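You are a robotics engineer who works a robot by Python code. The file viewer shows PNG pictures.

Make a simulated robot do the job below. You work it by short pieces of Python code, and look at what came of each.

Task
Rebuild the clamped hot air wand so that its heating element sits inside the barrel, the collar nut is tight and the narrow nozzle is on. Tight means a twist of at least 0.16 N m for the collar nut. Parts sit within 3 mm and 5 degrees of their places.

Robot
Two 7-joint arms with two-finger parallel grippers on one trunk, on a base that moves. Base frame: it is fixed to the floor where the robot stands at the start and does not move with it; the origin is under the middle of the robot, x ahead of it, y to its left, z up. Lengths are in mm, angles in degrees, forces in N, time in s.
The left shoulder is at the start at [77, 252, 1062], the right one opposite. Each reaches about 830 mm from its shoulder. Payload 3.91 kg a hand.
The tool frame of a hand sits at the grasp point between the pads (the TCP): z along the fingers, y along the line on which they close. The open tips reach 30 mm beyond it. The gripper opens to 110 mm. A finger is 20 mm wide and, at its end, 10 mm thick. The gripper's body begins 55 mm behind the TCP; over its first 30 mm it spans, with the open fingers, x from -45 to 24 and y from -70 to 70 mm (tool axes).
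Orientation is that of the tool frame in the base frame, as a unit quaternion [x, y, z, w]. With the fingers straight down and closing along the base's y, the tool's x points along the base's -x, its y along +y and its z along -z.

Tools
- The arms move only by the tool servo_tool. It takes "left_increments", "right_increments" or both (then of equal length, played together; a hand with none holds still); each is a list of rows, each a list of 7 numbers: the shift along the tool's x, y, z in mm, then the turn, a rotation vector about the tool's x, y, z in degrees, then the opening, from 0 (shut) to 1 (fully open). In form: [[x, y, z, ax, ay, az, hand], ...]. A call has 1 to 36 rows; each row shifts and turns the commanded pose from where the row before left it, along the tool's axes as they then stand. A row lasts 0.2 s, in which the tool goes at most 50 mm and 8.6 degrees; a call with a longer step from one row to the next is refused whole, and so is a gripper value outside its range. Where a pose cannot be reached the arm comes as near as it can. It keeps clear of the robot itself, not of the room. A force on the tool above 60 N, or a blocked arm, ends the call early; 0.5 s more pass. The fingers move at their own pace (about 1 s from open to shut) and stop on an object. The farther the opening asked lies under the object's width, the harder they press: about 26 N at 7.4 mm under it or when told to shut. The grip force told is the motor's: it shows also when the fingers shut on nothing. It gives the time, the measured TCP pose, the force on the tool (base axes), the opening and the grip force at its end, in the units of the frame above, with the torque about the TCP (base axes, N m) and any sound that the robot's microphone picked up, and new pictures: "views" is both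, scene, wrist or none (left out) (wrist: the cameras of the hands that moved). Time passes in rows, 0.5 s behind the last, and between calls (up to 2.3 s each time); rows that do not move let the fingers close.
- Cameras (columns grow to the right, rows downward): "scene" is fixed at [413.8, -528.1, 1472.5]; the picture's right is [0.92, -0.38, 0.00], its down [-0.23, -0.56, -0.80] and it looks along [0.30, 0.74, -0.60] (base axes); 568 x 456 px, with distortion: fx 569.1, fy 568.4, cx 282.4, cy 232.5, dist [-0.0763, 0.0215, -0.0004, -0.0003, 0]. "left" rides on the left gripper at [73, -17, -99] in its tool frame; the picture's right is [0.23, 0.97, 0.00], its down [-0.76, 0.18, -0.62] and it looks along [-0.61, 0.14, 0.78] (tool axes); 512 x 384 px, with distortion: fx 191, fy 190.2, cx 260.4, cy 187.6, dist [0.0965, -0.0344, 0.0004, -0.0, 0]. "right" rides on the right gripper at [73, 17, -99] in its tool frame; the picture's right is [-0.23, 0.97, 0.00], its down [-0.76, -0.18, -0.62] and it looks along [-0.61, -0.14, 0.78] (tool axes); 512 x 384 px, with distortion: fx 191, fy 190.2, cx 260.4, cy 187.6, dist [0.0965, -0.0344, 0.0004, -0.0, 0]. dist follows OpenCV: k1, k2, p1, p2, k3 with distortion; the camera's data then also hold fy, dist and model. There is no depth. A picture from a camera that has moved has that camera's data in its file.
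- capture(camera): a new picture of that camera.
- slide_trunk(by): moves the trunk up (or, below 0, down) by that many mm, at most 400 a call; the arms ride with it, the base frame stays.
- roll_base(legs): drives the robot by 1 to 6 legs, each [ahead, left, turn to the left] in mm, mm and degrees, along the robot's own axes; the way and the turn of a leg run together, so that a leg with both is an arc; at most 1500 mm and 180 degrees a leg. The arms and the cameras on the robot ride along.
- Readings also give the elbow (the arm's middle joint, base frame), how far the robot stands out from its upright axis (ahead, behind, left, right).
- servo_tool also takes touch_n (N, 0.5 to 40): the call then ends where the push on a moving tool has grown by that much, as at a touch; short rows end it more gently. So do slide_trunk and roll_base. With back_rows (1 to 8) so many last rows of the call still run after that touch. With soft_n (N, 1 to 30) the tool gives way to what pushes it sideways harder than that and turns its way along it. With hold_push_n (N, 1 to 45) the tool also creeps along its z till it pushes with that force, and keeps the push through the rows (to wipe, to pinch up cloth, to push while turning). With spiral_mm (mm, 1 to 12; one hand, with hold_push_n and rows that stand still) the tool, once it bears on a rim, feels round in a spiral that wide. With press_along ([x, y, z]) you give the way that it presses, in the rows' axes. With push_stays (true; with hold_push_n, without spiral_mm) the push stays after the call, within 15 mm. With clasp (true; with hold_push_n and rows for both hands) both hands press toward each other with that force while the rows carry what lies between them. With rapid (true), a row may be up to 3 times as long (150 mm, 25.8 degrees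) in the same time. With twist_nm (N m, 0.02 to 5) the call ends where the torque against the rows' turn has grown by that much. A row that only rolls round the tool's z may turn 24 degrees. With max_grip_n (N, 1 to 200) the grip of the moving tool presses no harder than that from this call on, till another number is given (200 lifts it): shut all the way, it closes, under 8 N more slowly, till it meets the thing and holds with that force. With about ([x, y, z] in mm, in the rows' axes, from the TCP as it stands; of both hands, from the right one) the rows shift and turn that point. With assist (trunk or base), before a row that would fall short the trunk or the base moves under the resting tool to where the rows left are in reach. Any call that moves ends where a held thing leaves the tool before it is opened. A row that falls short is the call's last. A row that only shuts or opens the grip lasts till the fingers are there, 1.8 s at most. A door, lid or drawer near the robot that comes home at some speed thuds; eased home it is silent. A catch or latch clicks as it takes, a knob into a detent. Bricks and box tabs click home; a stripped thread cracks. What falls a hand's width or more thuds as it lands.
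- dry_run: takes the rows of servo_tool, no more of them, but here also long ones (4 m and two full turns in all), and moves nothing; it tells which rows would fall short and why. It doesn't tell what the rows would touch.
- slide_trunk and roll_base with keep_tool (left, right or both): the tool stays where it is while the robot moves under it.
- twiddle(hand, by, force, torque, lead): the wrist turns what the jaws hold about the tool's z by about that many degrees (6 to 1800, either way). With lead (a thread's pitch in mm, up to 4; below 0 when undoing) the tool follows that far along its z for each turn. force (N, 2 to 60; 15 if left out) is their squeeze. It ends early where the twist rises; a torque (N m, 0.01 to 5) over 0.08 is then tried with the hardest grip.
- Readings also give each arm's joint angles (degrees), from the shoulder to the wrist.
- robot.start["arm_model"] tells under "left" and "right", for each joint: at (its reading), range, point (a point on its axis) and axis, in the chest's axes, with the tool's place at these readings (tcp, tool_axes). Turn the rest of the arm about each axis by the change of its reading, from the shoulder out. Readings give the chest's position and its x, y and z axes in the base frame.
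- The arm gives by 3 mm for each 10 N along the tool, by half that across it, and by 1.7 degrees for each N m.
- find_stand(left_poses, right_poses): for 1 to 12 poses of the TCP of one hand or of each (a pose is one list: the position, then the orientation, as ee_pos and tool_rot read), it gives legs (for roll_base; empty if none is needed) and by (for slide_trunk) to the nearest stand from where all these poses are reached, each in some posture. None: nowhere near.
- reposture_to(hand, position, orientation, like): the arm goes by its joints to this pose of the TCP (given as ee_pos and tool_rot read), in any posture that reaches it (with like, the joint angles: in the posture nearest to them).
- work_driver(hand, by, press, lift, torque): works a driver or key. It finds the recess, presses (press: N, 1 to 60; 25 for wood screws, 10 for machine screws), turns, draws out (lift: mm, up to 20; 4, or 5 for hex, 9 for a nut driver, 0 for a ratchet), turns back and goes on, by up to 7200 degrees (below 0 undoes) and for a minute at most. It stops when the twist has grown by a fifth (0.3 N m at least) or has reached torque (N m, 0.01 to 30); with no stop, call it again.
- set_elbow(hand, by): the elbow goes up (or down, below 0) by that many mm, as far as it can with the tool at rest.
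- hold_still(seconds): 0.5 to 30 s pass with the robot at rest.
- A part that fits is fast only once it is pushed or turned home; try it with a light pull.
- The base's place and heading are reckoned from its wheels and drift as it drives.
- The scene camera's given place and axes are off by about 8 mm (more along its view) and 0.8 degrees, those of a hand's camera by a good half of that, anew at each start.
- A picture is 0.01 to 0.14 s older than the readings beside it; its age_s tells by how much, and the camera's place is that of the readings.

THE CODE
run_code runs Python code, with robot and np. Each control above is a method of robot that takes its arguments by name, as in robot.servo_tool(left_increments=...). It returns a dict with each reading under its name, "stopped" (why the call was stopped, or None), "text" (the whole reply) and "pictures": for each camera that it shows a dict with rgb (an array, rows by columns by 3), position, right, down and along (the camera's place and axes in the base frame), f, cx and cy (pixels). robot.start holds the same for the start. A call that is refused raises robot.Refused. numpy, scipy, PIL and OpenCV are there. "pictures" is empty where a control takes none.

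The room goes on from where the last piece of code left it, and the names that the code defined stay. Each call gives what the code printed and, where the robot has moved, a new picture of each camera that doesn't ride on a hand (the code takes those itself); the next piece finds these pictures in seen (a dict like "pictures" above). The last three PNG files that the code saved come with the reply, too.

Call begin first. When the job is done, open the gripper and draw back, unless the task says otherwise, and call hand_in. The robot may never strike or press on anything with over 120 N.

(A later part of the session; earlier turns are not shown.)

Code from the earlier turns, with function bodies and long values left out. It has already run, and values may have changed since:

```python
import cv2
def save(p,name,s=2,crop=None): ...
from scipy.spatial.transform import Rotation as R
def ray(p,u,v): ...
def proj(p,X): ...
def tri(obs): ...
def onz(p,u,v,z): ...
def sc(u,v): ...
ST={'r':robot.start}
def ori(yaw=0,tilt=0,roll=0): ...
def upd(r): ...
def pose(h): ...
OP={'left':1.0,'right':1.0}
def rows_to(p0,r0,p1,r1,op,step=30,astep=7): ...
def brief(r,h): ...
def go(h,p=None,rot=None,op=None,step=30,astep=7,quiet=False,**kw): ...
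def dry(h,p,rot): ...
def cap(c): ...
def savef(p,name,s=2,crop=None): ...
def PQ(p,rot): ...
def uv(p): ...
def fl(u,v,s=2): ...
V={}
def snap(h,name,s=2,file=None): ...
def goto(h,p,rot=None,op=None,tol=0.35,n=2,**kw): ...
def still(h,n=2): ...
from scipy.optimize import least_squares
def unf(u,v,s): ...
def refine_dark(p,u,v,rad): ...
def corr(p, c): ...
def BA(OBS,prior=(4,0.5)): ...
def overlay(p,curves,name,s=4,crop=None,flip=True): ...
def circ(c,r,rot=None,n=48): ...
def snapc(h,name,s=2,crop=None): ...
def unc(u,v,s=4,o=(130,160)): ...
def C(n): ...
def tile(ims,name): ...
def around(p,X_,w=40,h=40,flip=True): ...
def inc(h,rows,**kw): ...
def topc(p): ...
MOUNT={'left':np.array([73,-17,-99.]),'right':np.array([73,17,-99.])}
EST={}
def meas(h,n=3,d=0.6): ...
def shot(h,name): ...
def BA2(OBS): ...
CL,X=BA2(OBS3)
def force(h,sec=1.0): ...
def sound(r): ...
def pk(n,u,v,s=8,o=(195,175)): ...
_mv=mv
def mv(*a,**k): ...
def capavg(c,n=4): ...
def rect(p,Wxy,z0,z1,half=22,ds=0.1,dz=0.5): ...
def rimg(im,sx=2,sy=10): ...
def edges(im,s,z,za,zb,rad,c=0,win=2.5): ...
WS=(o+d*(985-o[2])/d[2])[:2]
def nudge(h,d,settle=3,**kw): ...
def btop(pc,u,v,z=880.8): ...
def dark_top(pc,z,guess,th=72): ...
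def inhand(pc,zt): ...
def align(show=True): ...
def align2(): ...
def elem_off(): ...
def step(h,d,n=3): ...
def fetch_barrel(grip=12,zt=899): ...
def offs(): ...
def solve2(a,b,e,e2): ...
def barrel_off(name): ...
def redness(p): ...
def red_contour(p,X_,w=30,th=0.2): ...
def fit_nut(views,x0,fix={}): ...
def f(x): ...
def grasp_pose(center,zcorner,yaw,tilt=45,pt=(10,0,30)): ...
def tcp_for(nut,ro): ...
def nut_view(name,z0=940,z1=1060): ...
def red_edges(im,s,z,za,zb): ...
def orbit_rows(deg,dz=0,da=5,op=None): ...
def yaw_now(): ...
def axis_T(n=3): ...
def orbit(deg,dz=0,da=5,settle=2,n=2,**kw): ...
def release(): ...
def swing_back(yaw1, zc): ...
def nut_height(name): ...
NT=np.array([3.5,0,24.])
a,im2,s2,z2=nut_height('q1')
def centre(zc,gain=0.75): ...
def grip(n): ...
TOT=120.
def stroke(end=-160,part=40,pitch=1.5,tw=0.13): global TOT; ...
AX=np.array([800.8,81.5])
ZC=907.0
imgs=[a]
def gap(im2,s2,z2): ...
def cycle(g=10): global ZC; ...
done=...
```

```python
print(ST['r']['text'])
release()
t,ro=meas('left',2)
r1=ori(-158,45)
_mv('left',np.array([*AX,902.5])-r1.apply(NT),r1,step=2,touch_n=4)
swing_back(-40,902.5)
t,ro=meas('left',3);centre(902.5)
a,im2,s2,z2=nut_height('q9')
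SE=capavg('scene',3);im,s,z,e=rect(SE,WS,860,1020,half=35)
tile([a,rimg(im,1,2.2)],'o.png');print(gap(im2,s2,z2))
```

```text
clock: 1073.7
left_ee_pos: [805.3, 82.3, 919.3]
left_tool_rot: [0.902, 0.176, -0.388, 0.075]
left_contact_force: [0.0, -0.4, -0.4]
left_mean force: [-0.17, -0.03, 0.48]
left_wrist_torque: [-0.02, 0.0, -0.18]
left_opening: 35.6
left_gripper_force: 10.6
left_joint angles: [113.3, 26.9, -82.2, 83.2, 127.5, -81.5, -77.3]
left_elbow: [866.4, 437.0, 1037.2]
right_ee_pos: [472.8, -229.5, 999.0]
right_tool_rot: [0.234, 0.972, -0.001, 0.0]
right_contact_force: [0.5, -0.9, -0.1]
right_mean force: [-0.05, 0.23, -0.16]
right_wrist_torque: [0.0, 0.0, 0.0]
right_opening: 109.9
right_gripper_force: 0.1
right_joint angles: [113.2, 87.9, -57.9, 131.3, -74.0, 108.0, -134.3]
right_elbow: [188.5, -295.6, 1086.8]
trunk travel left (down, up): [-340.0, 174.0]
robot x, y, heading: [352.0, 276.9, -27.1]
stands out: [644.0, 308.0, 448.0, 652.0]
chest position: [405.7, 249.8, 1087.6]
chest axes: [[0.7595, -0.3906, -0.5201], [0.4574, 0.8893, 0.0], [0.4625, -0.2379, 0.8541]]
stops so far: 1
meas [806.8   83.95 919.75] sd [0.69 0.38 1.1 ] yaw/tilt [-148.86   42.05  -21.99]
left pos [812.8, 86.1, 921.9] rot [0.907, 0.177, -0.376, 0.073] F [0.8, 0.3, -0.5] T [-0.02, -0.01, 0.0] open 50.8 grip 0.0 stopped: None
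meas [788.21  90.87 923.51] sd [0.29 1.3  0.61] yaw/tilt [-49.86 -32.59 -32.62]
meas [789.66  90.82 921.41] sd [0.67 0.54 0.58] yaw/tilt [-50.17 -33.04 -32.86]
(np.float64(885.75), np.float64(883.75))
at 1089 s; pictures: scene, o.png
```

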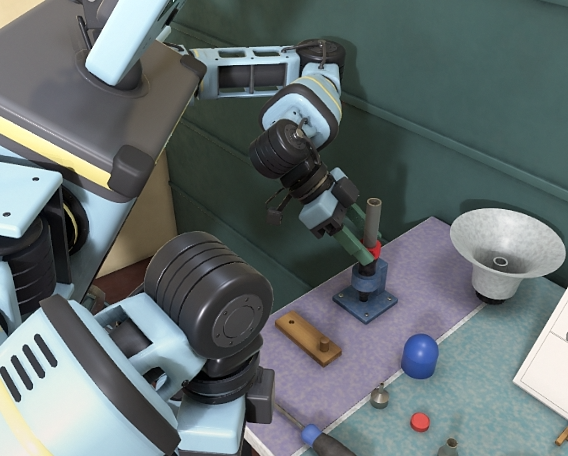

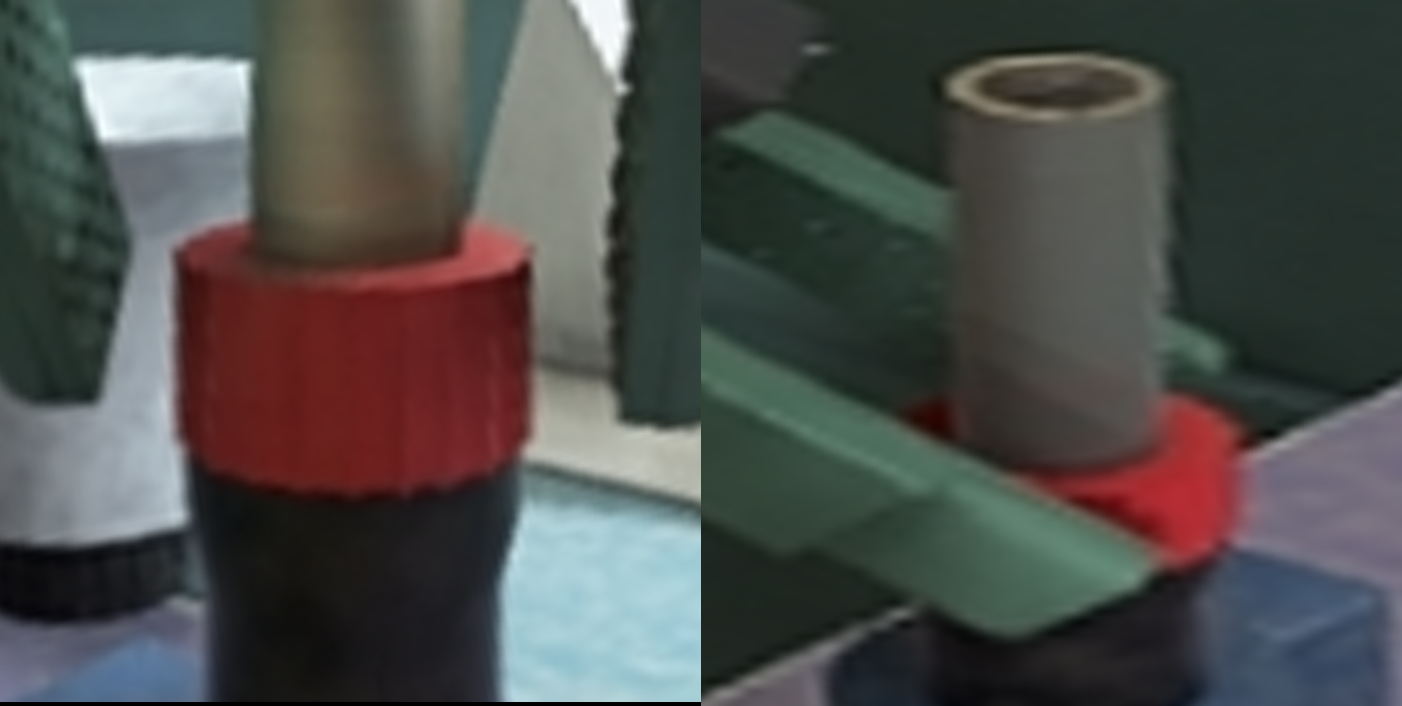

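```python
grip(24)
F,Ta=axis_T(5);print('zero',F.round(1),Ta.round(3))
n0=capavg('left',3);s0=capavg('scene',3)
for i in range(24):
    r=upd(robot.servo_tool(left_increments=orbit_rows(-0.5)+[[0,0,0,0,0,0,0.]]*2));sound(r)
    F,Ta=axis_T(3);print(i,round(yaw_now(),2),F.round(1),Ta.round(3),ST['r']['left_opening'])
    if Ta[2]>0.25 or 'heard' in r['text']:break
F,Ta=axis_T(8);print('hold',F.round(1),Ta.round(3))
n1=capavg('left',3)
tile([overlay(p_,[],None,8,(215,200,295,270)) for p_ in(n0,n1)],'o.png')
```

```text
grip 34.9 25.8 [0.28, 0.42, 0.09]
zero [0.4 0.5 0. ] [0.    0.029 0.   ]
0 -40.2 [0.7 2.4 2.4] [0.003 0.057 0.143] 34.9
1 -40.28 [ 0.2 -0.2  3.1] [ 0.154 -0.056  0.244] 34.9
2 -40.67 [-0.4 -0.6  2.4] [ 0.227 -0.231  0.247] 34.9
3 -41.34 [ 1.1 -2.   3.2] [ 0.26  -0.18   0.205] 35.0
4 -41.84 [-0.5 -1.   2.7] [ 0.199 -0.194  0.21 ] 35.0
5 -42.23 [-0.3 -1.   3. ] [ 0.102 -0.136  0.19 ] 35.0
6 -42.95 [-0.  -1.4  3.4] [ 0.268 -0.12   0.142] 35.0
7 -43.17 [-0.5 -1.6  3.2] [ 0.152 -0.169  0.282] 35.0
hold [-0.4 -1.4  3. ] [ 0.211 -0.193  0.158]
at 1116 s; pictures: scene, o.png
```

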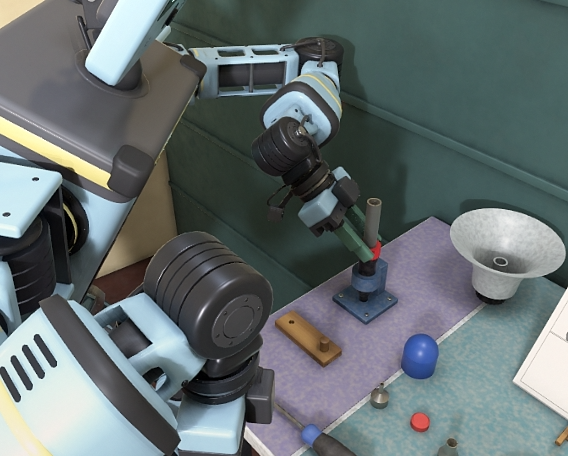

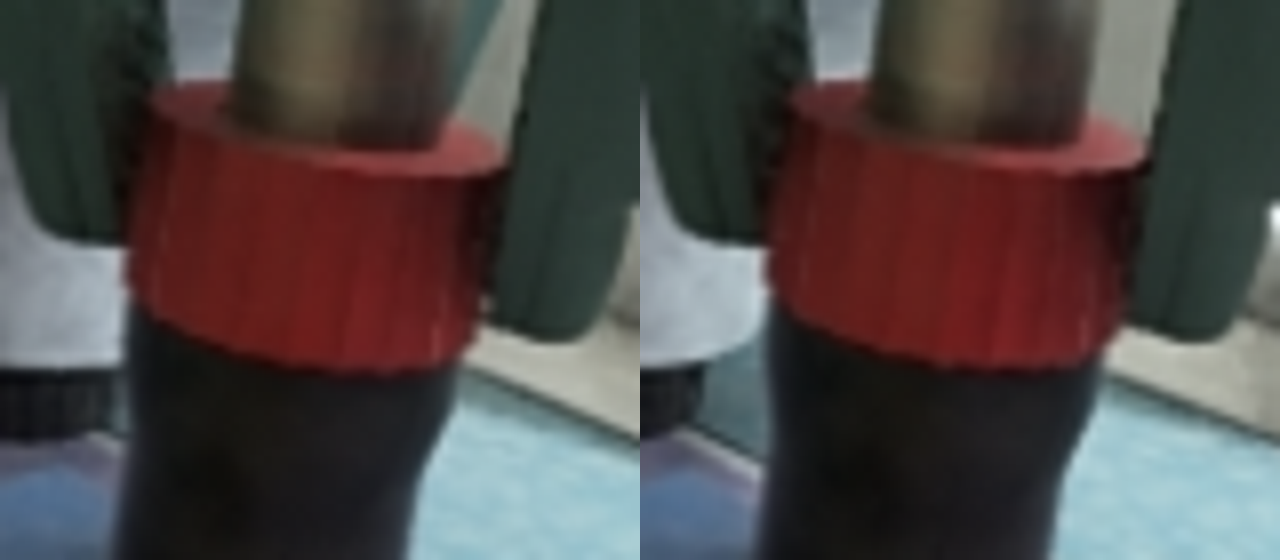

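```python
def relieve(F,Ta):
    ro=pose('left')[1];w=np.array([Ta[0],Ta[1],0])*1.3   # degrees
    wl=ro.inv().apply(w);Rs=R.from_rotvec(np.radians(wl));sh=NT-Rs.apply(NT)+ro.inv().apply(F*0.1)
    return [*map(float,sh),*map(float,wl),0.]
log=[]
for i in range(14):
    rows=[relieve(F,Ta)]+orbit_rows(-0.6)+[[0,0,0,0,0,0,0.]]
    r=upd(robot.servo_tool(left_increments=rows));sound(r)
    T1=np.array(r['left_wrist_torque'])+np.cross(-pose('left')[1].apply(NT)/1000,r['left_contact_force'])
    F,Ta=axis_T(3);print(i,round(yaw_now(),2),'first',T1[2].round(3),F.round(1),Ta.round(3),ST['r']['left_opening']);log.append(Ta[2])
    if Ta[2]>0.32 or 'heard' in r['text']:break
n2=capavg('left',3)
tile([overlay(p_,[],None,8,(215,200,295,270)) for p_ in(n1,n2)],'o.png')
```

```text
0 -43.42 first 0.269 [-1.1  2.8  3.2] [ 0.071 -0.077  0.164] 35.0
1 -44.01 first 0.33 [0.  2.1 0.1] [ 0.141 -0.132  0.308] 35.0
2 -44.39 first 0.348 [-2.   0.3  0.1] [ 0.049 -0.011  0.304] 35.0
3 -45.01 first 0.41 [-2.1 -0.4  0.1] [ 0.049 -0.006  0.302] 35.0
4 -45.45 first 0.308 [ 1.5 -1.8  0.5] [-0.003 -0.012  0.256] 34.9
5 -46.3 first 0.251 [ 1.3 -3.7  0.4] [ 0.034 -0.05   0.227] 34.9
6 -46.56 first 0.276 [ 0.3 -0.6  3.3] [ 0.039 -0.008  0.213] 34.9
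7 -47.43 first 0.268 [-1.   0.   0.1] [0.024 0.028 0.247] 34.4
8 -47.96 first 0.29 [-1.6  0.2  0. ] [ 0.027 -0.004  0.205] 34.6
9 -48.01 first 0.323 [-2.1  0.3  0.1] [ 0.042 -0.043  0.246] 34.6
10 -48.77 first 0.28 [ 1.5  2.5 -0.1] [-0.131  0.134  0.267] 34.6
11 -50.09 first 0.413 [-2.4 -2.9 -0.1] [ 0.084 -0.064  0.393] 34.3
at 1143 s; pictures: scene, o.png
```

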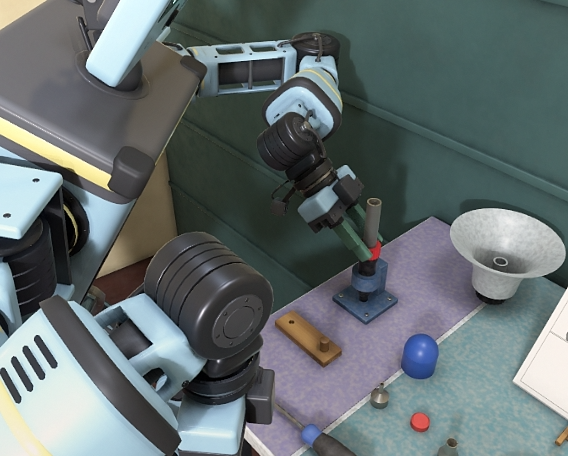

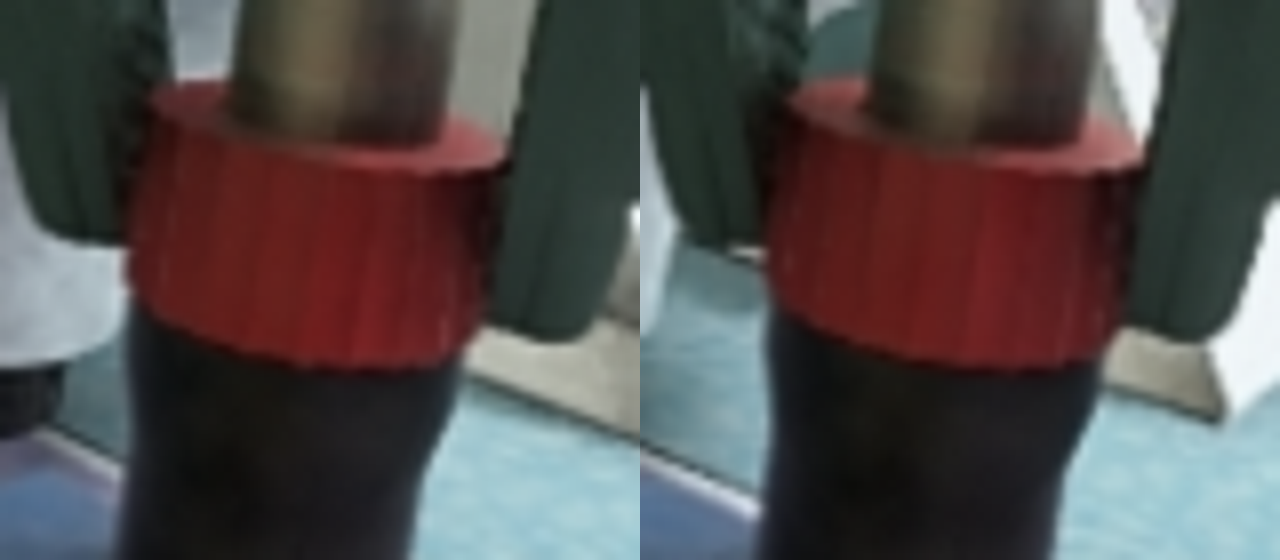

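```python
r=upd(robot.servo_tool(left_increments=orbit_rows(0.7)+[[0,0,0,0,0,0,0.]]*2));sound(r);print(axis_T(2))
release()
t,ro=meas('left',1)
zv=ro.apply([0,0,1]);zv[2]=0;zv/=np.linalg.norm(zv)
mv('left',t-55*zv+[0,0,10],ro,step=8,touch_n=4)
mv('left',t-55*zv+[0,0,125],ro,step=20)
mv('left',[800.5,81.3,1045],ori(-40),step=15)
t,ro=meas('left',3);pc=shot('left','r1')
overlay(pc,[(circ([800.4,81.2,990.7],10.75),'red')],'o.png',10,(205,215,305,315))
mv('left',[735,-60,1045],ori(-60),op=1.0,step=20)
t,ro=meas('left',2);pc=shot('left','r2');savef(pc,'r2.png',2.5)
print(ST['r']['left_joint angles'])
```

```text
(array([-1.41 , -1.865,  0.1  ]), array([0.01738858, 0.02850522, 0.08305127]))
meas [791.34  92.39 921.54] sd [1.45 0.47 0.42] yaw/tilt [-59.89 -27.23 -37.16]
left pos [758.5, 133.3, 931.2] rot [0.394, 0.836, -0.157, 0.348] F [0.4, -0.9, 0.2] T [0.01, 0.0, -0.01] open 50.1 grip 0.0 stopped: None
left pos [756.7, 134.1, 1048.2] rot [0.395, 0.835, -0.157, 0.348] F [-0.3, 0.6, -0.3] T [0.03, 0.01, 0.0] open 50.1 grip 0.0 stopped: None
left pos [798.8, 83.1, 1044.6] rot [0.342, 0.94, 0.001, -0.001] F [0.2, 0.5, -0.9] T [0.01, -0.01, -0.03] open 50.1 grip 0.1 stopped: None
meas [ 799.12   81.89 1046.5 ] sd [0.65 0.72 0.39] yaw/tilt [-4.013e+01 -1.100e-01 -4.000e-02]
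left pos [740.1, -47.7, 1042.6] rot [0.487, 0.874, 0.002, -0.001] F [0.3, -0.7, -0.5] T [0.01, 0.02, -0.01] open 110.1 grip 0.1 stopped: None
meas [ 739.5   -48.75 1043.02] sd [0.81 0.34 0.74] yaw/tilt [-58.15  -0.11   0.2 ]
[140.5, -9.6, -83.4, 62.3, 104.5, -101.4, 43.3]
at 1160 s; pictures: scene, o.png, r2.png
```

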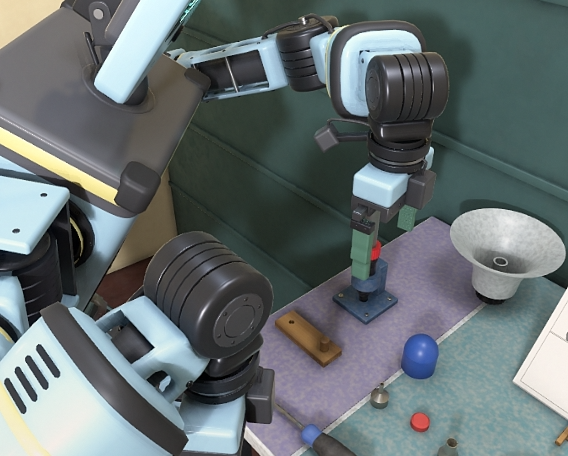

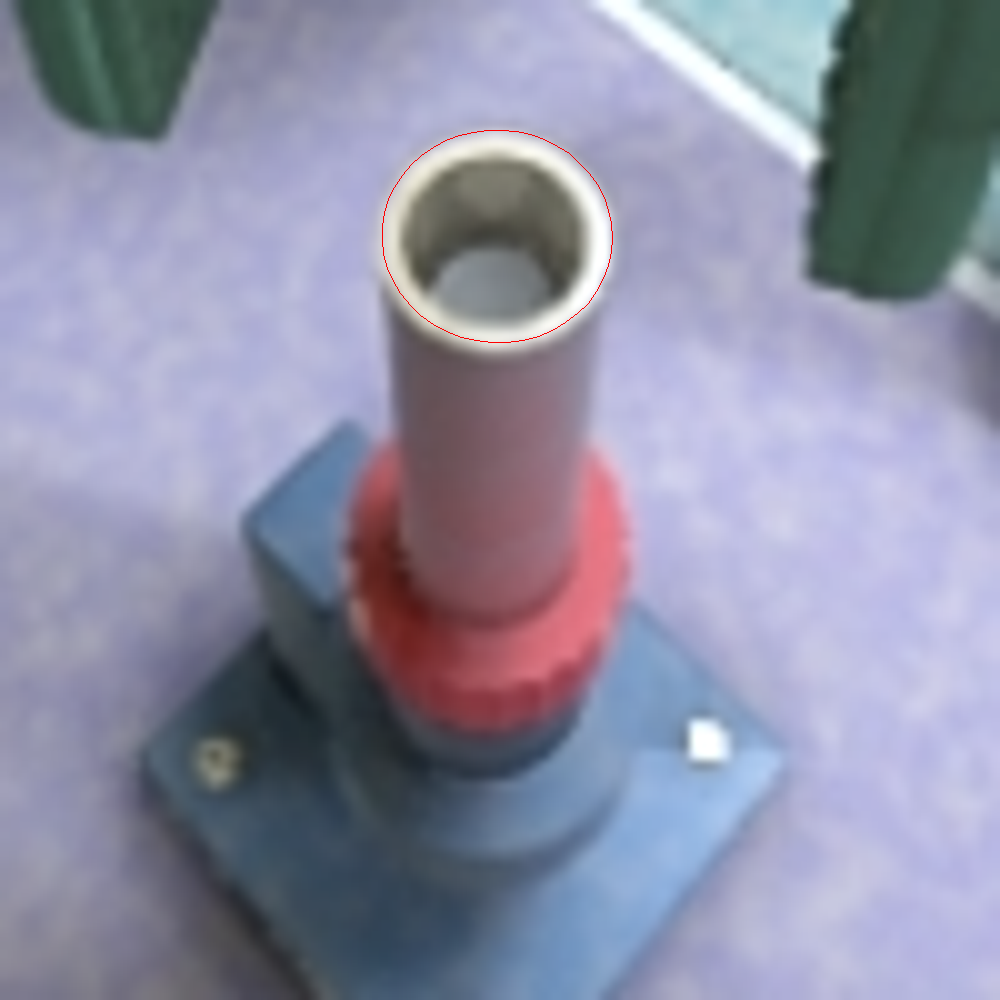

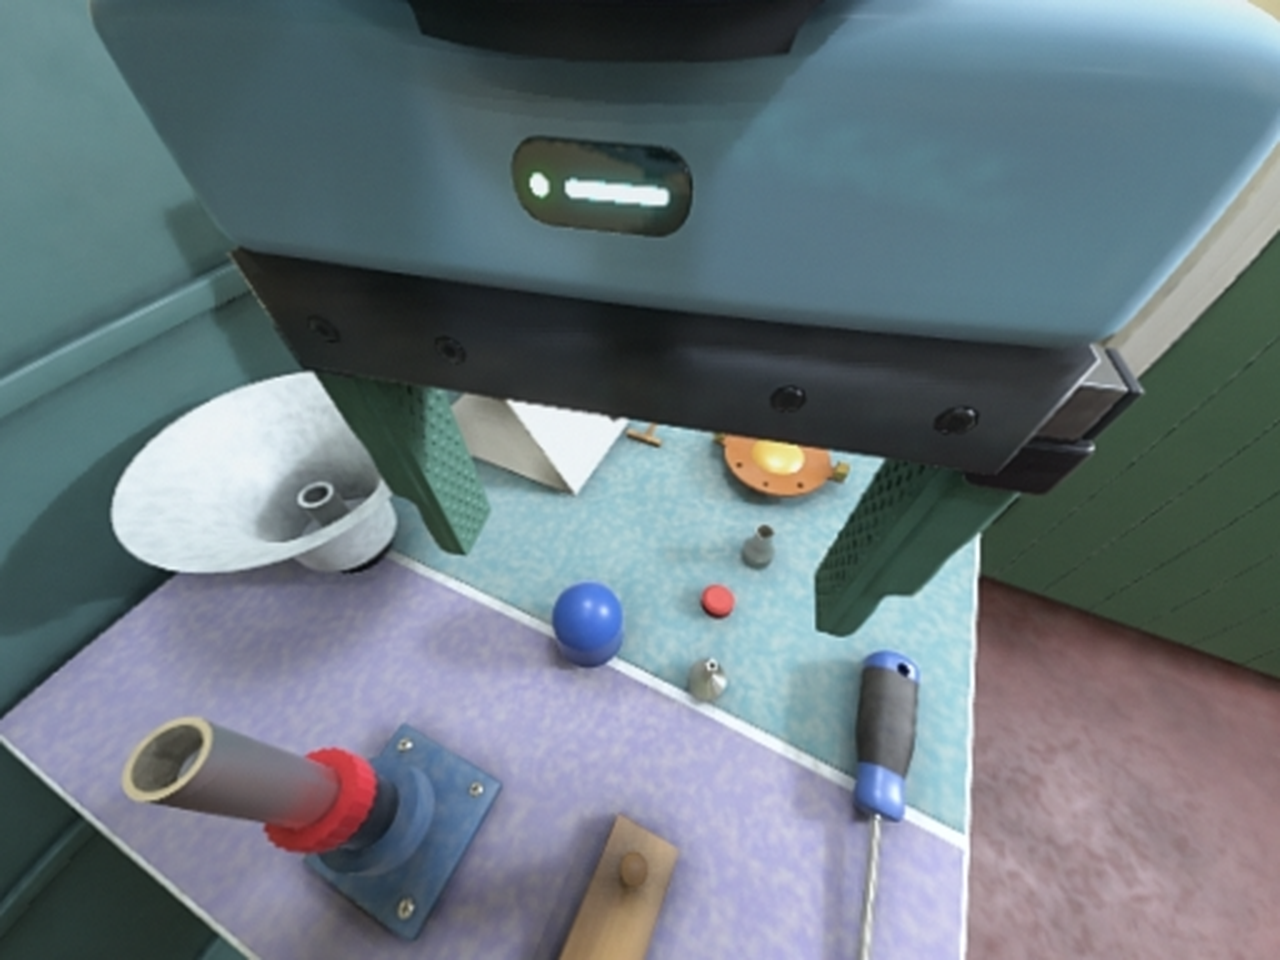

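```python
mv('left',[790,130,1060],ori(-70,10),step=20)
mv('left',[800,205,1020],ori(-90,55),step=20)
meas('left',3);pc=shot('left','s0');savef(pc,'l.png',2)
EST['right']=pose('right');OP['right']=1.0
def rshot(name,n=2):
    meas('right',n);p=shot('right',name);savef(p,name+'.png',2);return p
mv('right',[620,-110,1000],ori(-27,0),step=25)
mv('right',[680,-90,930],ori(-20,0),step=25);rshot('t1')
print(ST['r']['right_joint angles'])
mv('right',[660,-100,930],ori(-80,0),step=25);rshot('t2')
print(ST['r']['right_joint angles'])
```

```text
left pos [792.4, 130.0, 1060.8] rot [0.574, 0.814, -0.051, 0.073] F [-0.2, 0.1, 0.0] T [-0.04, -0.02, -0.01] open 110.1 grip 0.0 stopped: None
left pos [800.3, 204.9, 1019.9] rot [0.627, 0.627, -0.326, 0.328] F [0.2, 0.4, 0.0] T [-0.01, 0.02, 0.04] open 110.1 grip 0.0 stopped: None
meas [ 800.88  204.58 1019.81] sd [0.85 0.73 0.34] yaw/tilt [-9.004e+01 -7.000e-02 -5.502e+01]
right pos [620.5, -110.5, 1002.6] rot [0.235, 0.972, -0.001, 0.0] F [-0.2, 0.3, -0.2] T [-0.01, -0.01, 0.01] open 109.9 grip 0.0 stopped: None
right pos [680.3, -92.3, 933.9] rot [0.175, 0.985, -0.001, -0.002] F [-0.2, 0.0, -0.4] T [-0.01, -0.01, -0.01] open 109.9 grip 0.1 stopped: None
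meas [678.98 -90.62 931.24] sd [0.62 0.38 0.88] yaw/tilt [-20.15   0.25  -0.07]
[125.1, 43.3, -82.1, 115.6, -84.0, 98.2, -114.2]
right pos [660.6, -100.4, 929.5] rot [0.642, 0.766, 0.002, 0.001] F [-0.7, 0.1, 0.6] T [0.02, -0.01, -0.01] open 109.9 grip 0.0 stopped: None
meas [660.46 -99.31 929.15] sd [0.26 0.49 0.7 ] yaw/tilt [-79.86  -0.23   0.1 ]
[126.9, 47.2, -83.3, 119.2, -82.8, 96.9, -54.8]
at 1179 s; pictures: scene, l.png, t1.png, t2.png
```

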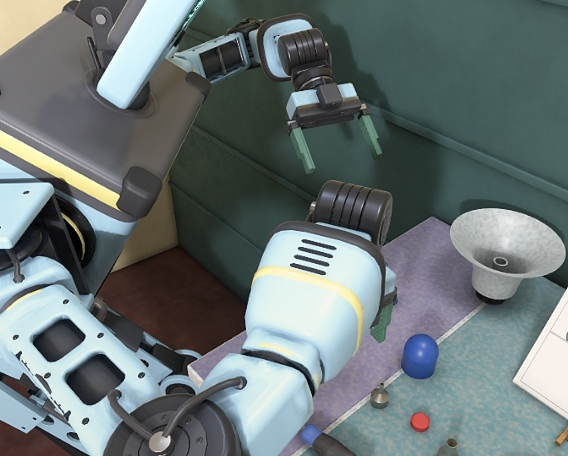

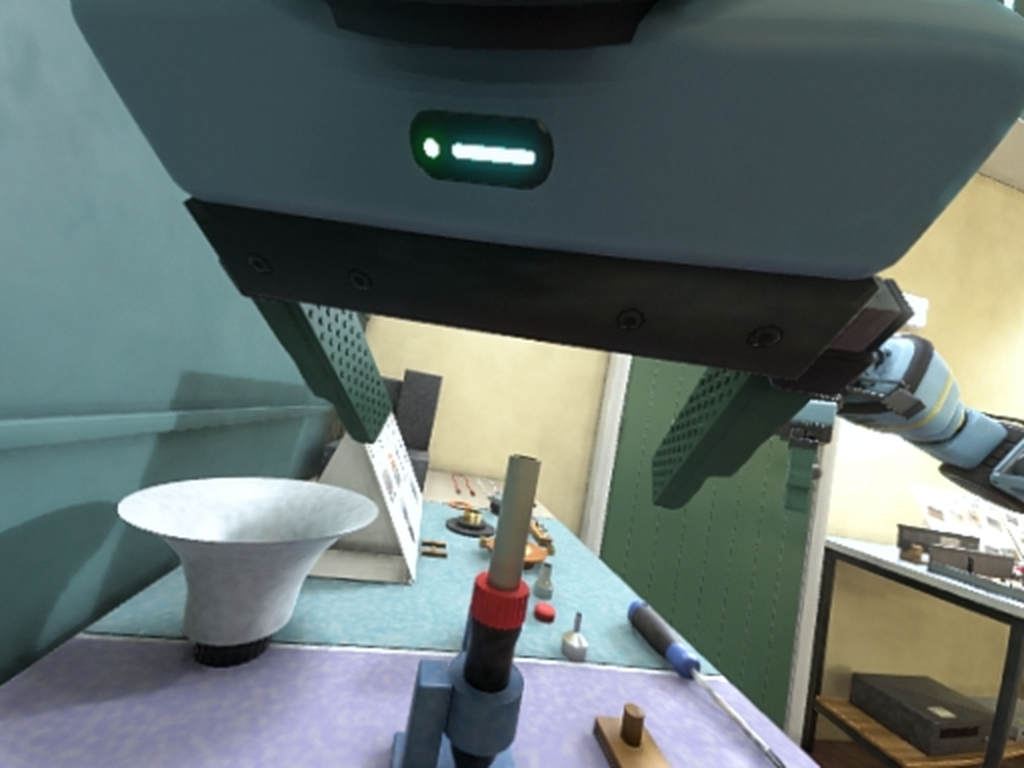

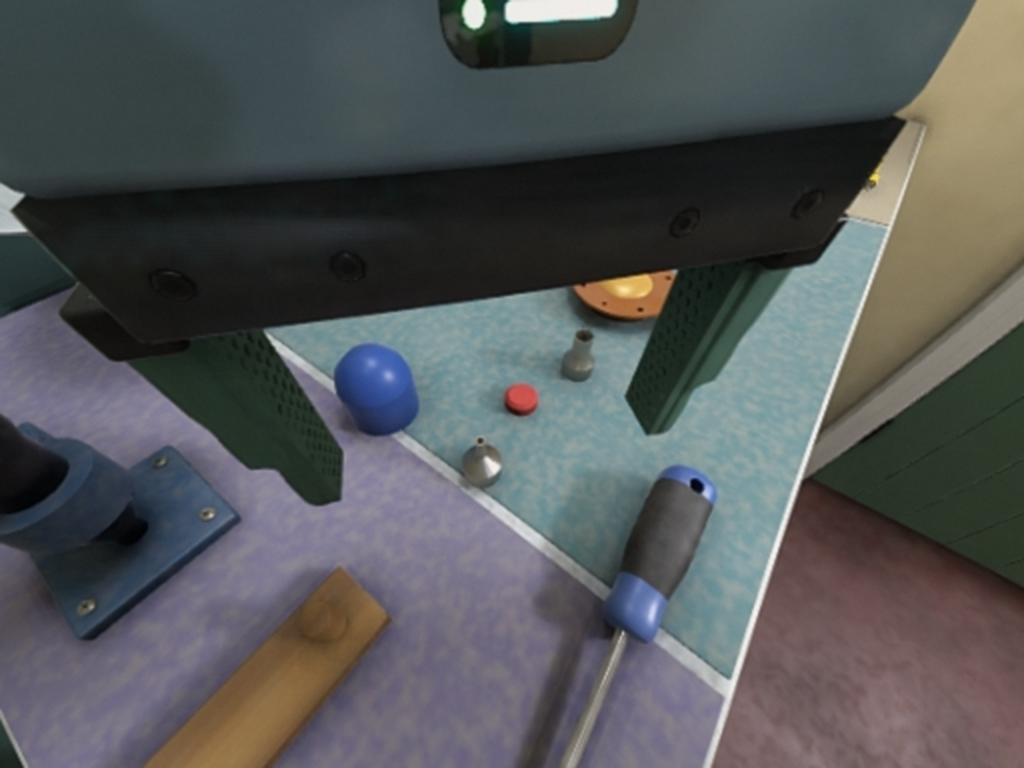

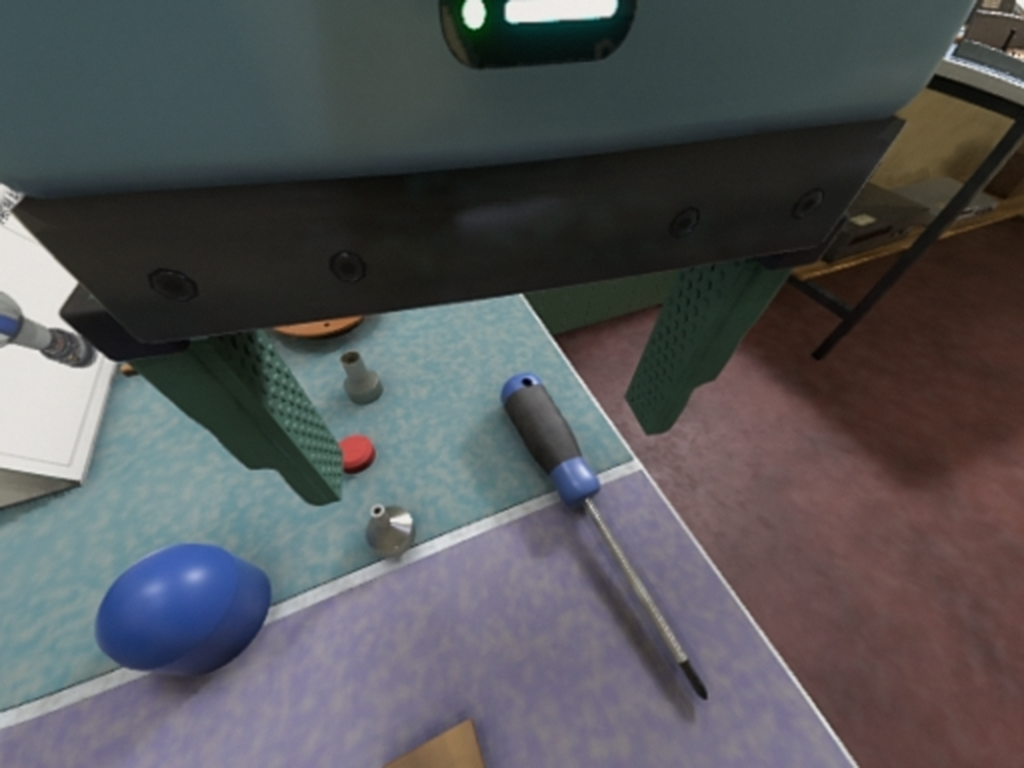

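```python
mv('right',[700,-110,900],ori(-150,0),step=25);rshot('t3')
mv('right',[700,-110,900],ori(-215,0),step=25);rshot('t4')
mv('right',[700,-110,900],ori(-80,0),step=25)
mv('right',[670,-70,900],ori(25,25),step=25);rshot('t5')
print(ST['r']['right_joint angles'])
```

```text
right pos [700.3, -112.5, 898.9] rot [0.966, 0.258, 0.002, 0.001] F [0.7, 0.7, -0.1] T [-0.01, -0.02, 0.02] open 109.9 grip 0.1 stopped: None
meas [ 701.31 -110.92  899.75] sd [0.3  0.53 0.76] yaw/tilt [-1.4998e+02 -2.5000e-01 -5.0000e-02]
right pos [699.5, -109.3, 901.0] rot [0.953, -0.303, -0.002, -0.002] F [0.1, 0.9, 0.1] T [0.03, 0.01, 0.0] open 109.9 grip 0.1 stopped: None
meas [ 700.01 -110.06  900.91] sd [0.51 0.88 0.74] yaw/tilt [1.4472e+02 2.2000e-01 7.0000e-02]
right pos [699.6, -110.5, 899.4] rot [0.641, 0.767, -0.001, 0.003] F [0.5, -0.3, 0.4] T [0.01, -0.01, -0.02] open 109.9 grip 0.1 stopped: None
right pos [670.8, -69.3, 901.1] rot [-0.213, 0.953, 0.045, 0.213] F [-0.9, 0.3, 0.1] T [0.03, 0.01, 0.0] open 109.9 grip 0.2 stopped: None
meas [668.92 -68.57 899.95] sd [0.36 0.58 0.73] yaw/tilt [ 27.19 -22.76  10.98]
[120.3, 57.0, -83.4, 132.9, -98.5, 71.5, -154.9]
at 1199 s; pictures: scene, t3.png, t4.png, t5.png
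```

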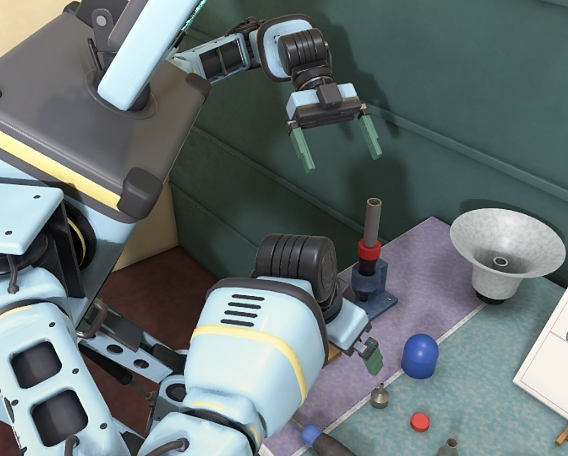

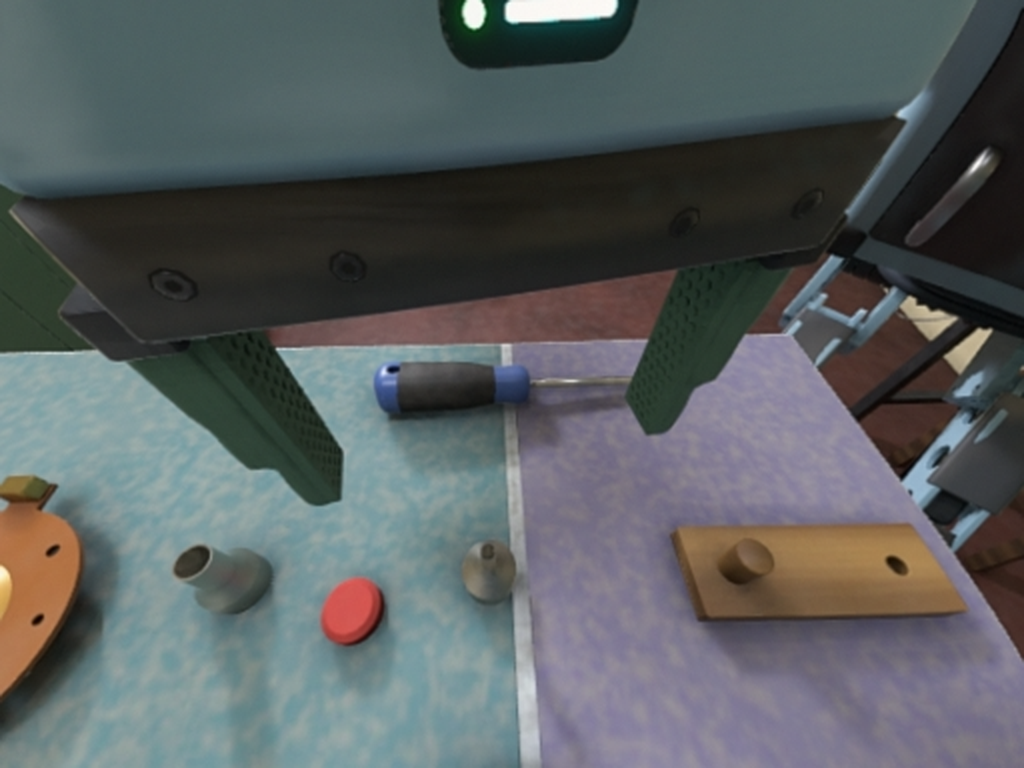

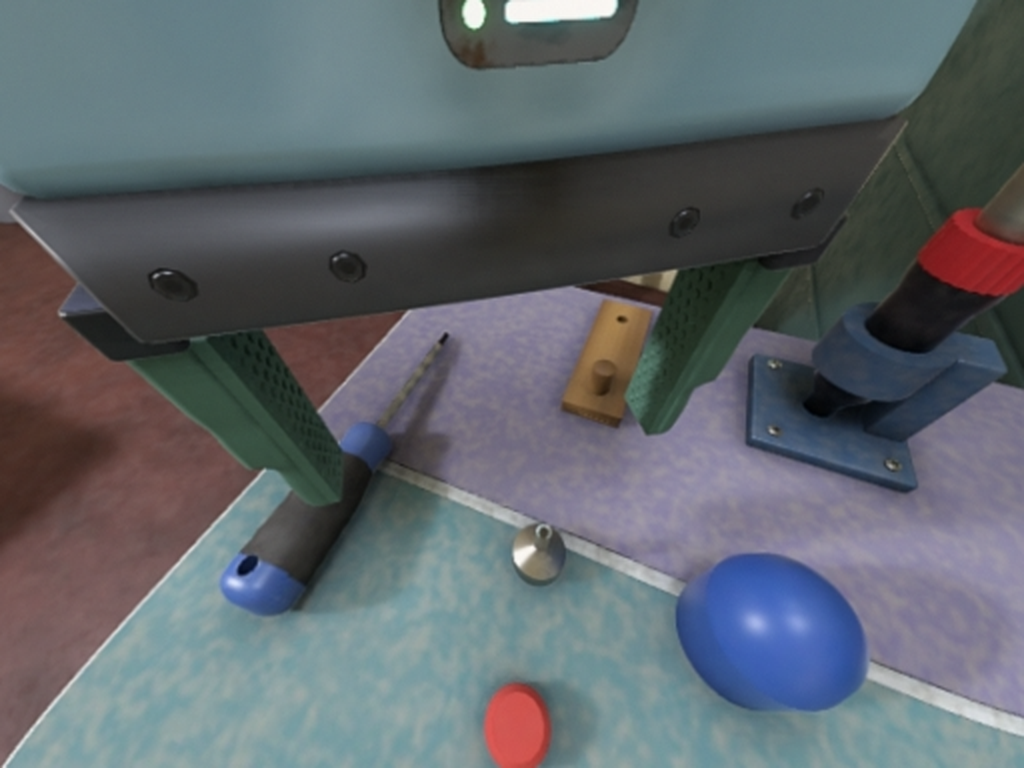

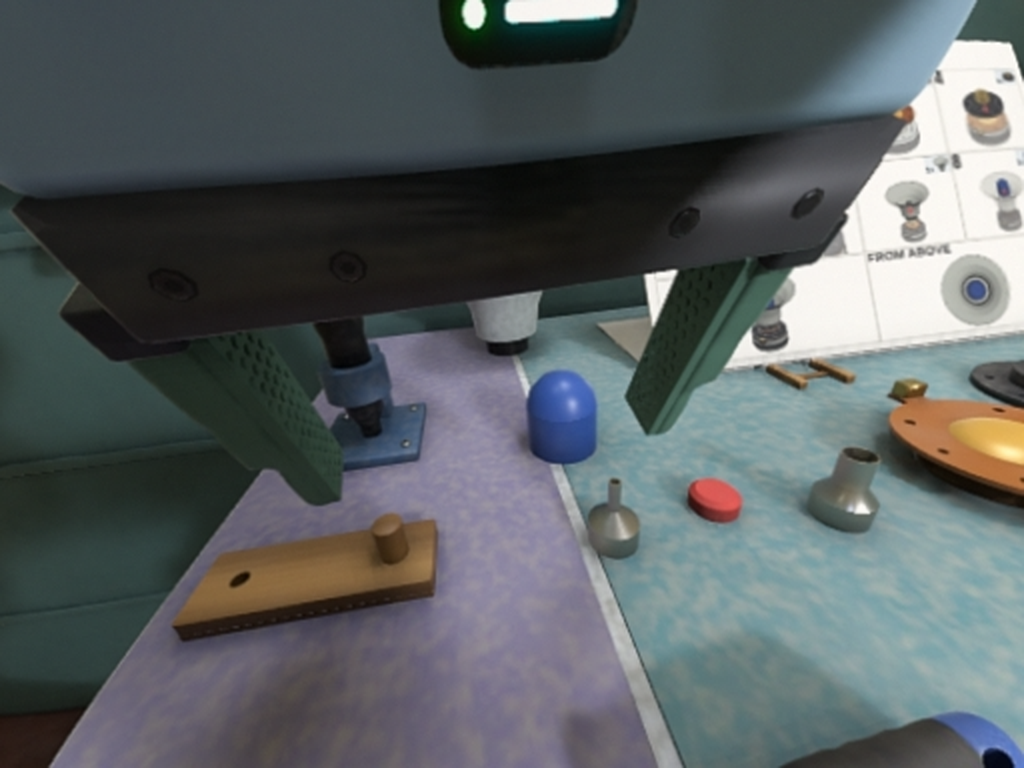

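```python
rawR={'t1':dict(sA=(86,607),sB=(207,514),sD=(161,462),noz=(480.5,440.5),wide=(585,335),r1=(341,567),r4=(389,617),hh=(697,485)),
't2':dict(noz=(378,510),wide=(350,357),tip=(705,696),hh=(527,382),r1=(470,721)),
't3':dict(noz=(488,550),wide=(192,562),rh=(897,565),r1=(699,617),r4=(677,528),r2=(966,610),r3=(907,524),hh=(393,369)),
't4':dict(noz=(544,532),sA=(775,365),sB=(774,431),sD=(893,465),rh=(622,319),tip=(445,335),hh=(247,565)),
't5':dict(noz=(615,482),wide=(861,455),rh=(240,579),sB=(405,443),sD=(413,414),r1=(436,520),r4=(433,585),r3=(173,627),r2=(224,553))}
OR=[[vn,pn,*unf(u,v,2)] for vn,d in rawR.items() for pn,(u,v) in d.items()]
CR,XR=BA(OR,prior=(5,0.5))
for k in XR:
    if k in X:print(k,(XR[k]-X[k]).round(1))
def CRr(n): return corr(V[n],CR)
p=V['t1'];pc=CRr('t1');t,ro=p['ee'];cur=[]
for sg in(1,-1):
    tip=np.array([[10,55*sg,30],[-10,55*sg,30],[-10,65*sg,30],[10,65*sg,30],[10,55*sg,30],[10,55*sg,-30]]);cur+=[(t+ro.apply(tip),'red')]
overlay(pc,cur,'o.png',5,(110,150,390,330))
print(ro.inv().apply(pc['position']-t))
print('handle end',tri([(CRr('t1'),*unf(693,472,2)),(CRr('t2'),*unf(517,380,2)),(CRr('t3'),*unf(375,388,2)),(CRr('t4'),*unf(248,601,2))]))
print('shaft root',tri([(CRr('t1'),*unf(623,632,2)),(CRr('t2'),*unf(588,500,2)),(CRr('t3'),*unf(530,383,2)),(CRr('t4'),*unf(380,427,2))]))
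```

```text
cal [-1.21 -3.9   4.03 -0.04 -0.07  0.09] sd [0.63 1.27 1.22 0.22 0.2  0.22 1.   0.93 2.1 ]
hh [ 635.5 -202.4  810.2]
noz [ 726.2 -108.5  818.3]
r1 [712.7 -12.6 791.1]
r2 [678.8  99.  790.1]
r3 [641.   87.5 788.7]
r4 [678.  -22.  786.7]
rh [665.7  75.5 790.2]
sA [769.6 103.7 788.4]
sB [788.1  45.4 789.3]
sD [843.3  64.1 788.9]
tip [567.1 -24.6 782.4]
wide [ 763.9 -225.4  818.1]
rms 5.16 [('t1', 'sB', [-0.4, -0.6]), ('t1', 'wide', [1.1, -0.8]), ('t1', 'r1', [-2.9, 0.3]), ('t2', 'hh', [-0.3, 1.0]), ('t2', 'r1', [40.5, -16.1]), ('t3', 'r1', [-0.3, 5.7]), ('t3', 'r4', [1.4, -0.0]), ('t4', 'tip', [-0.9, -0.1]), ('t5', 'sD', [-0.1, 3.4]), ('t5', 'r1', [-1.2, -0.7]), ('t5', 'r4', [0.9, 0.1])]
noz [ 0.1  0.  -2.6]
r1 [-1.6 -3.8 -1.9]
r2 [ 2.1 -0.7 -3.7]
r3 [ 0.9  0.8 -4. ]
r4 [ 1.  -1.6 -8.6]
sA [ 1.6  1.9 -5.2]
sB [ 0.9 -0.  -4.3]
sD [ 0.9  0.3 -4.9]
[ 73.78674289  15.91438873 -93.42323264]
handle end (array([ 643.5, -212.9,  799.1]), [2.8, 1.5, 2.1, 1.8])
shaft root (array([ 605.8, -117.8,  792. ]), [1.3, 0.7, 1.0, 1.3])
at 1199 s; pictures: o.png
```

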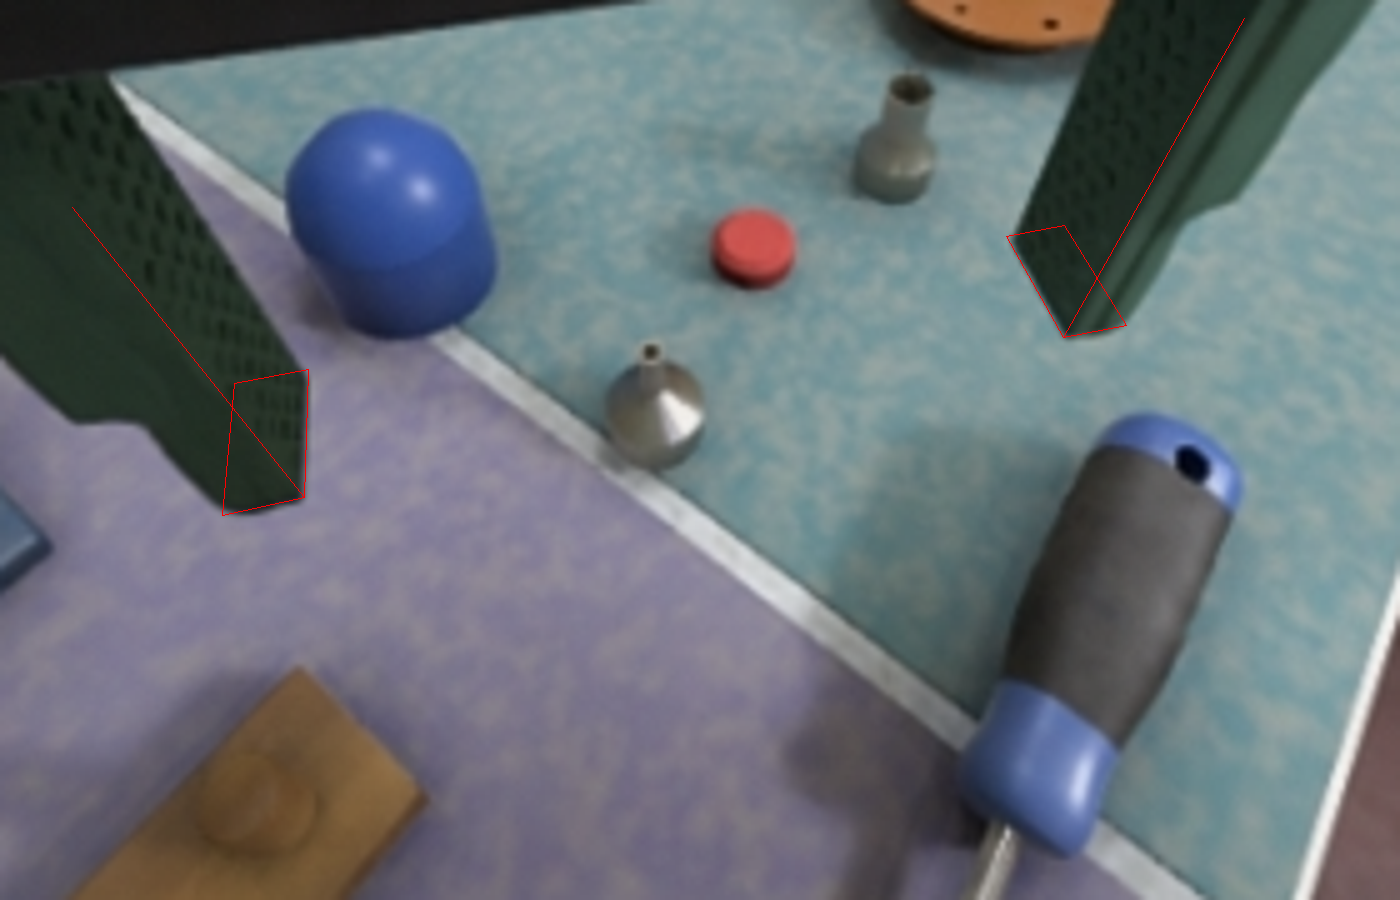

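```python
OR2=[]
for o in OR:
    o=list(o)
    if o[:2]==['t2','r1']:o[1]='r4'
    if o[:2] in(['t3','r1'],['t5','sD']):continue
    OR2.append(o)
known={k:X[k] for k in('sA','sB','sD','r2','r3')};known['rh']=np.array([665.0,74.9,793.6])
names=sorted({o[1] for o in OR2})
def f(x):
    c=x[:6];Xp=dict(zip(names,x[6:].reshape(-1,3)))
    res=[(proj(corr(V[o[0]],c),Xp[o[1]])[0]-o[2:4])/0.4 for o in OR2]
    return np.r_[np.concatenate(res),c[:3]/5,c[3:]/0.5,np.concatenate([(Xp[k]-v)/0.7 for k,v in known.items()])]
s=least_squares(f,np.r_[CR,np.concatenate([XR[n] for n in names])],loss='soft_l1')
CR=s.x[:6];XR=dict(zip(names,s.x[6:].reshape(-1,3)));print(CR.round(2));print({k:v.round(1).tolist() for k,v in XR.items()})
print('rms',np.sqrt((s.fun[:2*len(OR2)]**2).mean())*0.4)
HE=tri([(CRr('t1'),*unf(693,472,2)),(CRr('t2'),*unf(517,380,2)),(CRr('t3'),*unf(375,388,2)),(CRr('t4'),*unf(248,601,2))])[0]
SR=tri([(CRr('t1'),*unf(623,632,2)),(CRr('t2'),*unf(588,500,2)),(CRr('t3'),*unf(530,383,2)),(CRr('t4'),*unf(380,427,2))])[0]
TIP=XR['tip'];print(HE,SR,TIP,np.linalg.norm(HE-TIP),np.degrees(np.arctan2(*(HE-TIP)[1::-1])))
ax=(HE-TIP)/np.linalg.norm(HE-TIP);G=TIP+ax*155;print(G)
yawS=np.degrees(np.arctan2(ax[1],ax[0]))
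def PQ(p,rot): return [*map(float,p),*map(float,rot.as_quat())]
# reach of the upright pose: screwdriver tip down, 155 mm under the grip
for yw in(-30,-10,10,30):
    rr=ori(yw,90);print(yw);dry('right',np.array([800.4,81.2,1160])-rr.apply([0,0,15]),rr)
```

```text
[-0.95 -1.75  2.22 -0.11 -0.06 -0.01]
{'hh': [636.2, -201.7, 814.9], 'noz': [725.8, -108.5, 822.0], 'r1': [716.0, -9.5, 790.9], 'r2': [677.7, 98.6, 793.3], 'r3': [640.2, 86.6, 792.1], 'r4': [678.2, -21.8, 789.1], 'rh': [665.0, 74.8, 793.5], 'sA': [768.3, 101.8, 793.6], 'sB': [787.0, 44.9, 793.2], 'sD': [841.9, 63.1, 793.8], 'tip': [567.9, -25.6, 787.2], 'wide': [763.5, -225.2, 821.4]}
rms 0.46440115002313337
[ 644.1 -212.2  803.9] [ 606.6 -117.9  796.7] [567.9083885  -25.57654519 787.15378473] 202.27187464460928 -67.79158121410539
[ 626.29366724 -168.5852336   799.98633187]
-30
every row is in reach
-10
every row is in reach
10
every row is in reach
30
every row is in reach
at 1199 s; pictures: scene
```

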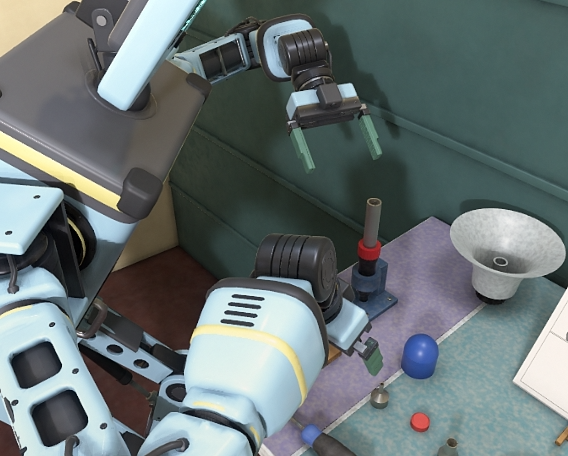

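```python
def shot(h,name):
    p=dict(cap(h));t,ro=EST[h];p['position']=t+ro.apply(MOUNT[h]);p['ee']=(t.copy(),ro);V[name]=p;return corr(p,CL if h=='left' else CR)
rs=ori(yawS,4.7);pS=G-rs.apply([0,0,19]);print(pS)
mv('right',[640,-140,910],ori(-30,5),op=0.6,step=20)
mv('right',pS+[0,0,50],rs,step=15)
meas('right',1)
mv('right',pS,rs,step=6,touch_n=3)
t,ro=meas('right',2);pc=shot('right','u1')
overlay(pc,[([TIP,HE],'red'),([t+ro.apply([155,0,19]),t+ro.apply([-47,0,19])],'cyan')],'o.png',4,(130,150,390,384))
```

```text
[ 625.70522095 -167.14389541  818.92244222]
right pos [640.6, -140.7, 910.6] rot [0.259, 0.965, -0.012, 0.04] F [-0.3, 0.9, -0.3] T [0.03, 0.0, 0.0] open 66.3 grip 0.0 stopped: None
right pos [626.7, -170.8, 868.8] rot [0.558, 0.829, -0.024, 0.033] F [0.9, 0.6, 0.2] T [-0.01, -0.02, 0.0] open 66.3 grip 0.0 stopped: None
meas [ 625.12 -168.52  869.18] sd [0.86 0.41 1.04] yaw/tilt [-67.79  -1.64  -4.55]
right pos [627.4, -167.3, 818.1] rot [0.557, 0.83, -0.02, 0.033] F [1.0, 0.1, -0.4] T [0.01, 0.01, -0.01] open 66.3 grip 0.1 stopped: None
meas [ 626.02 -166.84  817.37] sd [0.84 0.35 0.75] yaw/tilt [-67.8   -1.86  -4.01]
at 1208 s; pictures: scene, o.png
```

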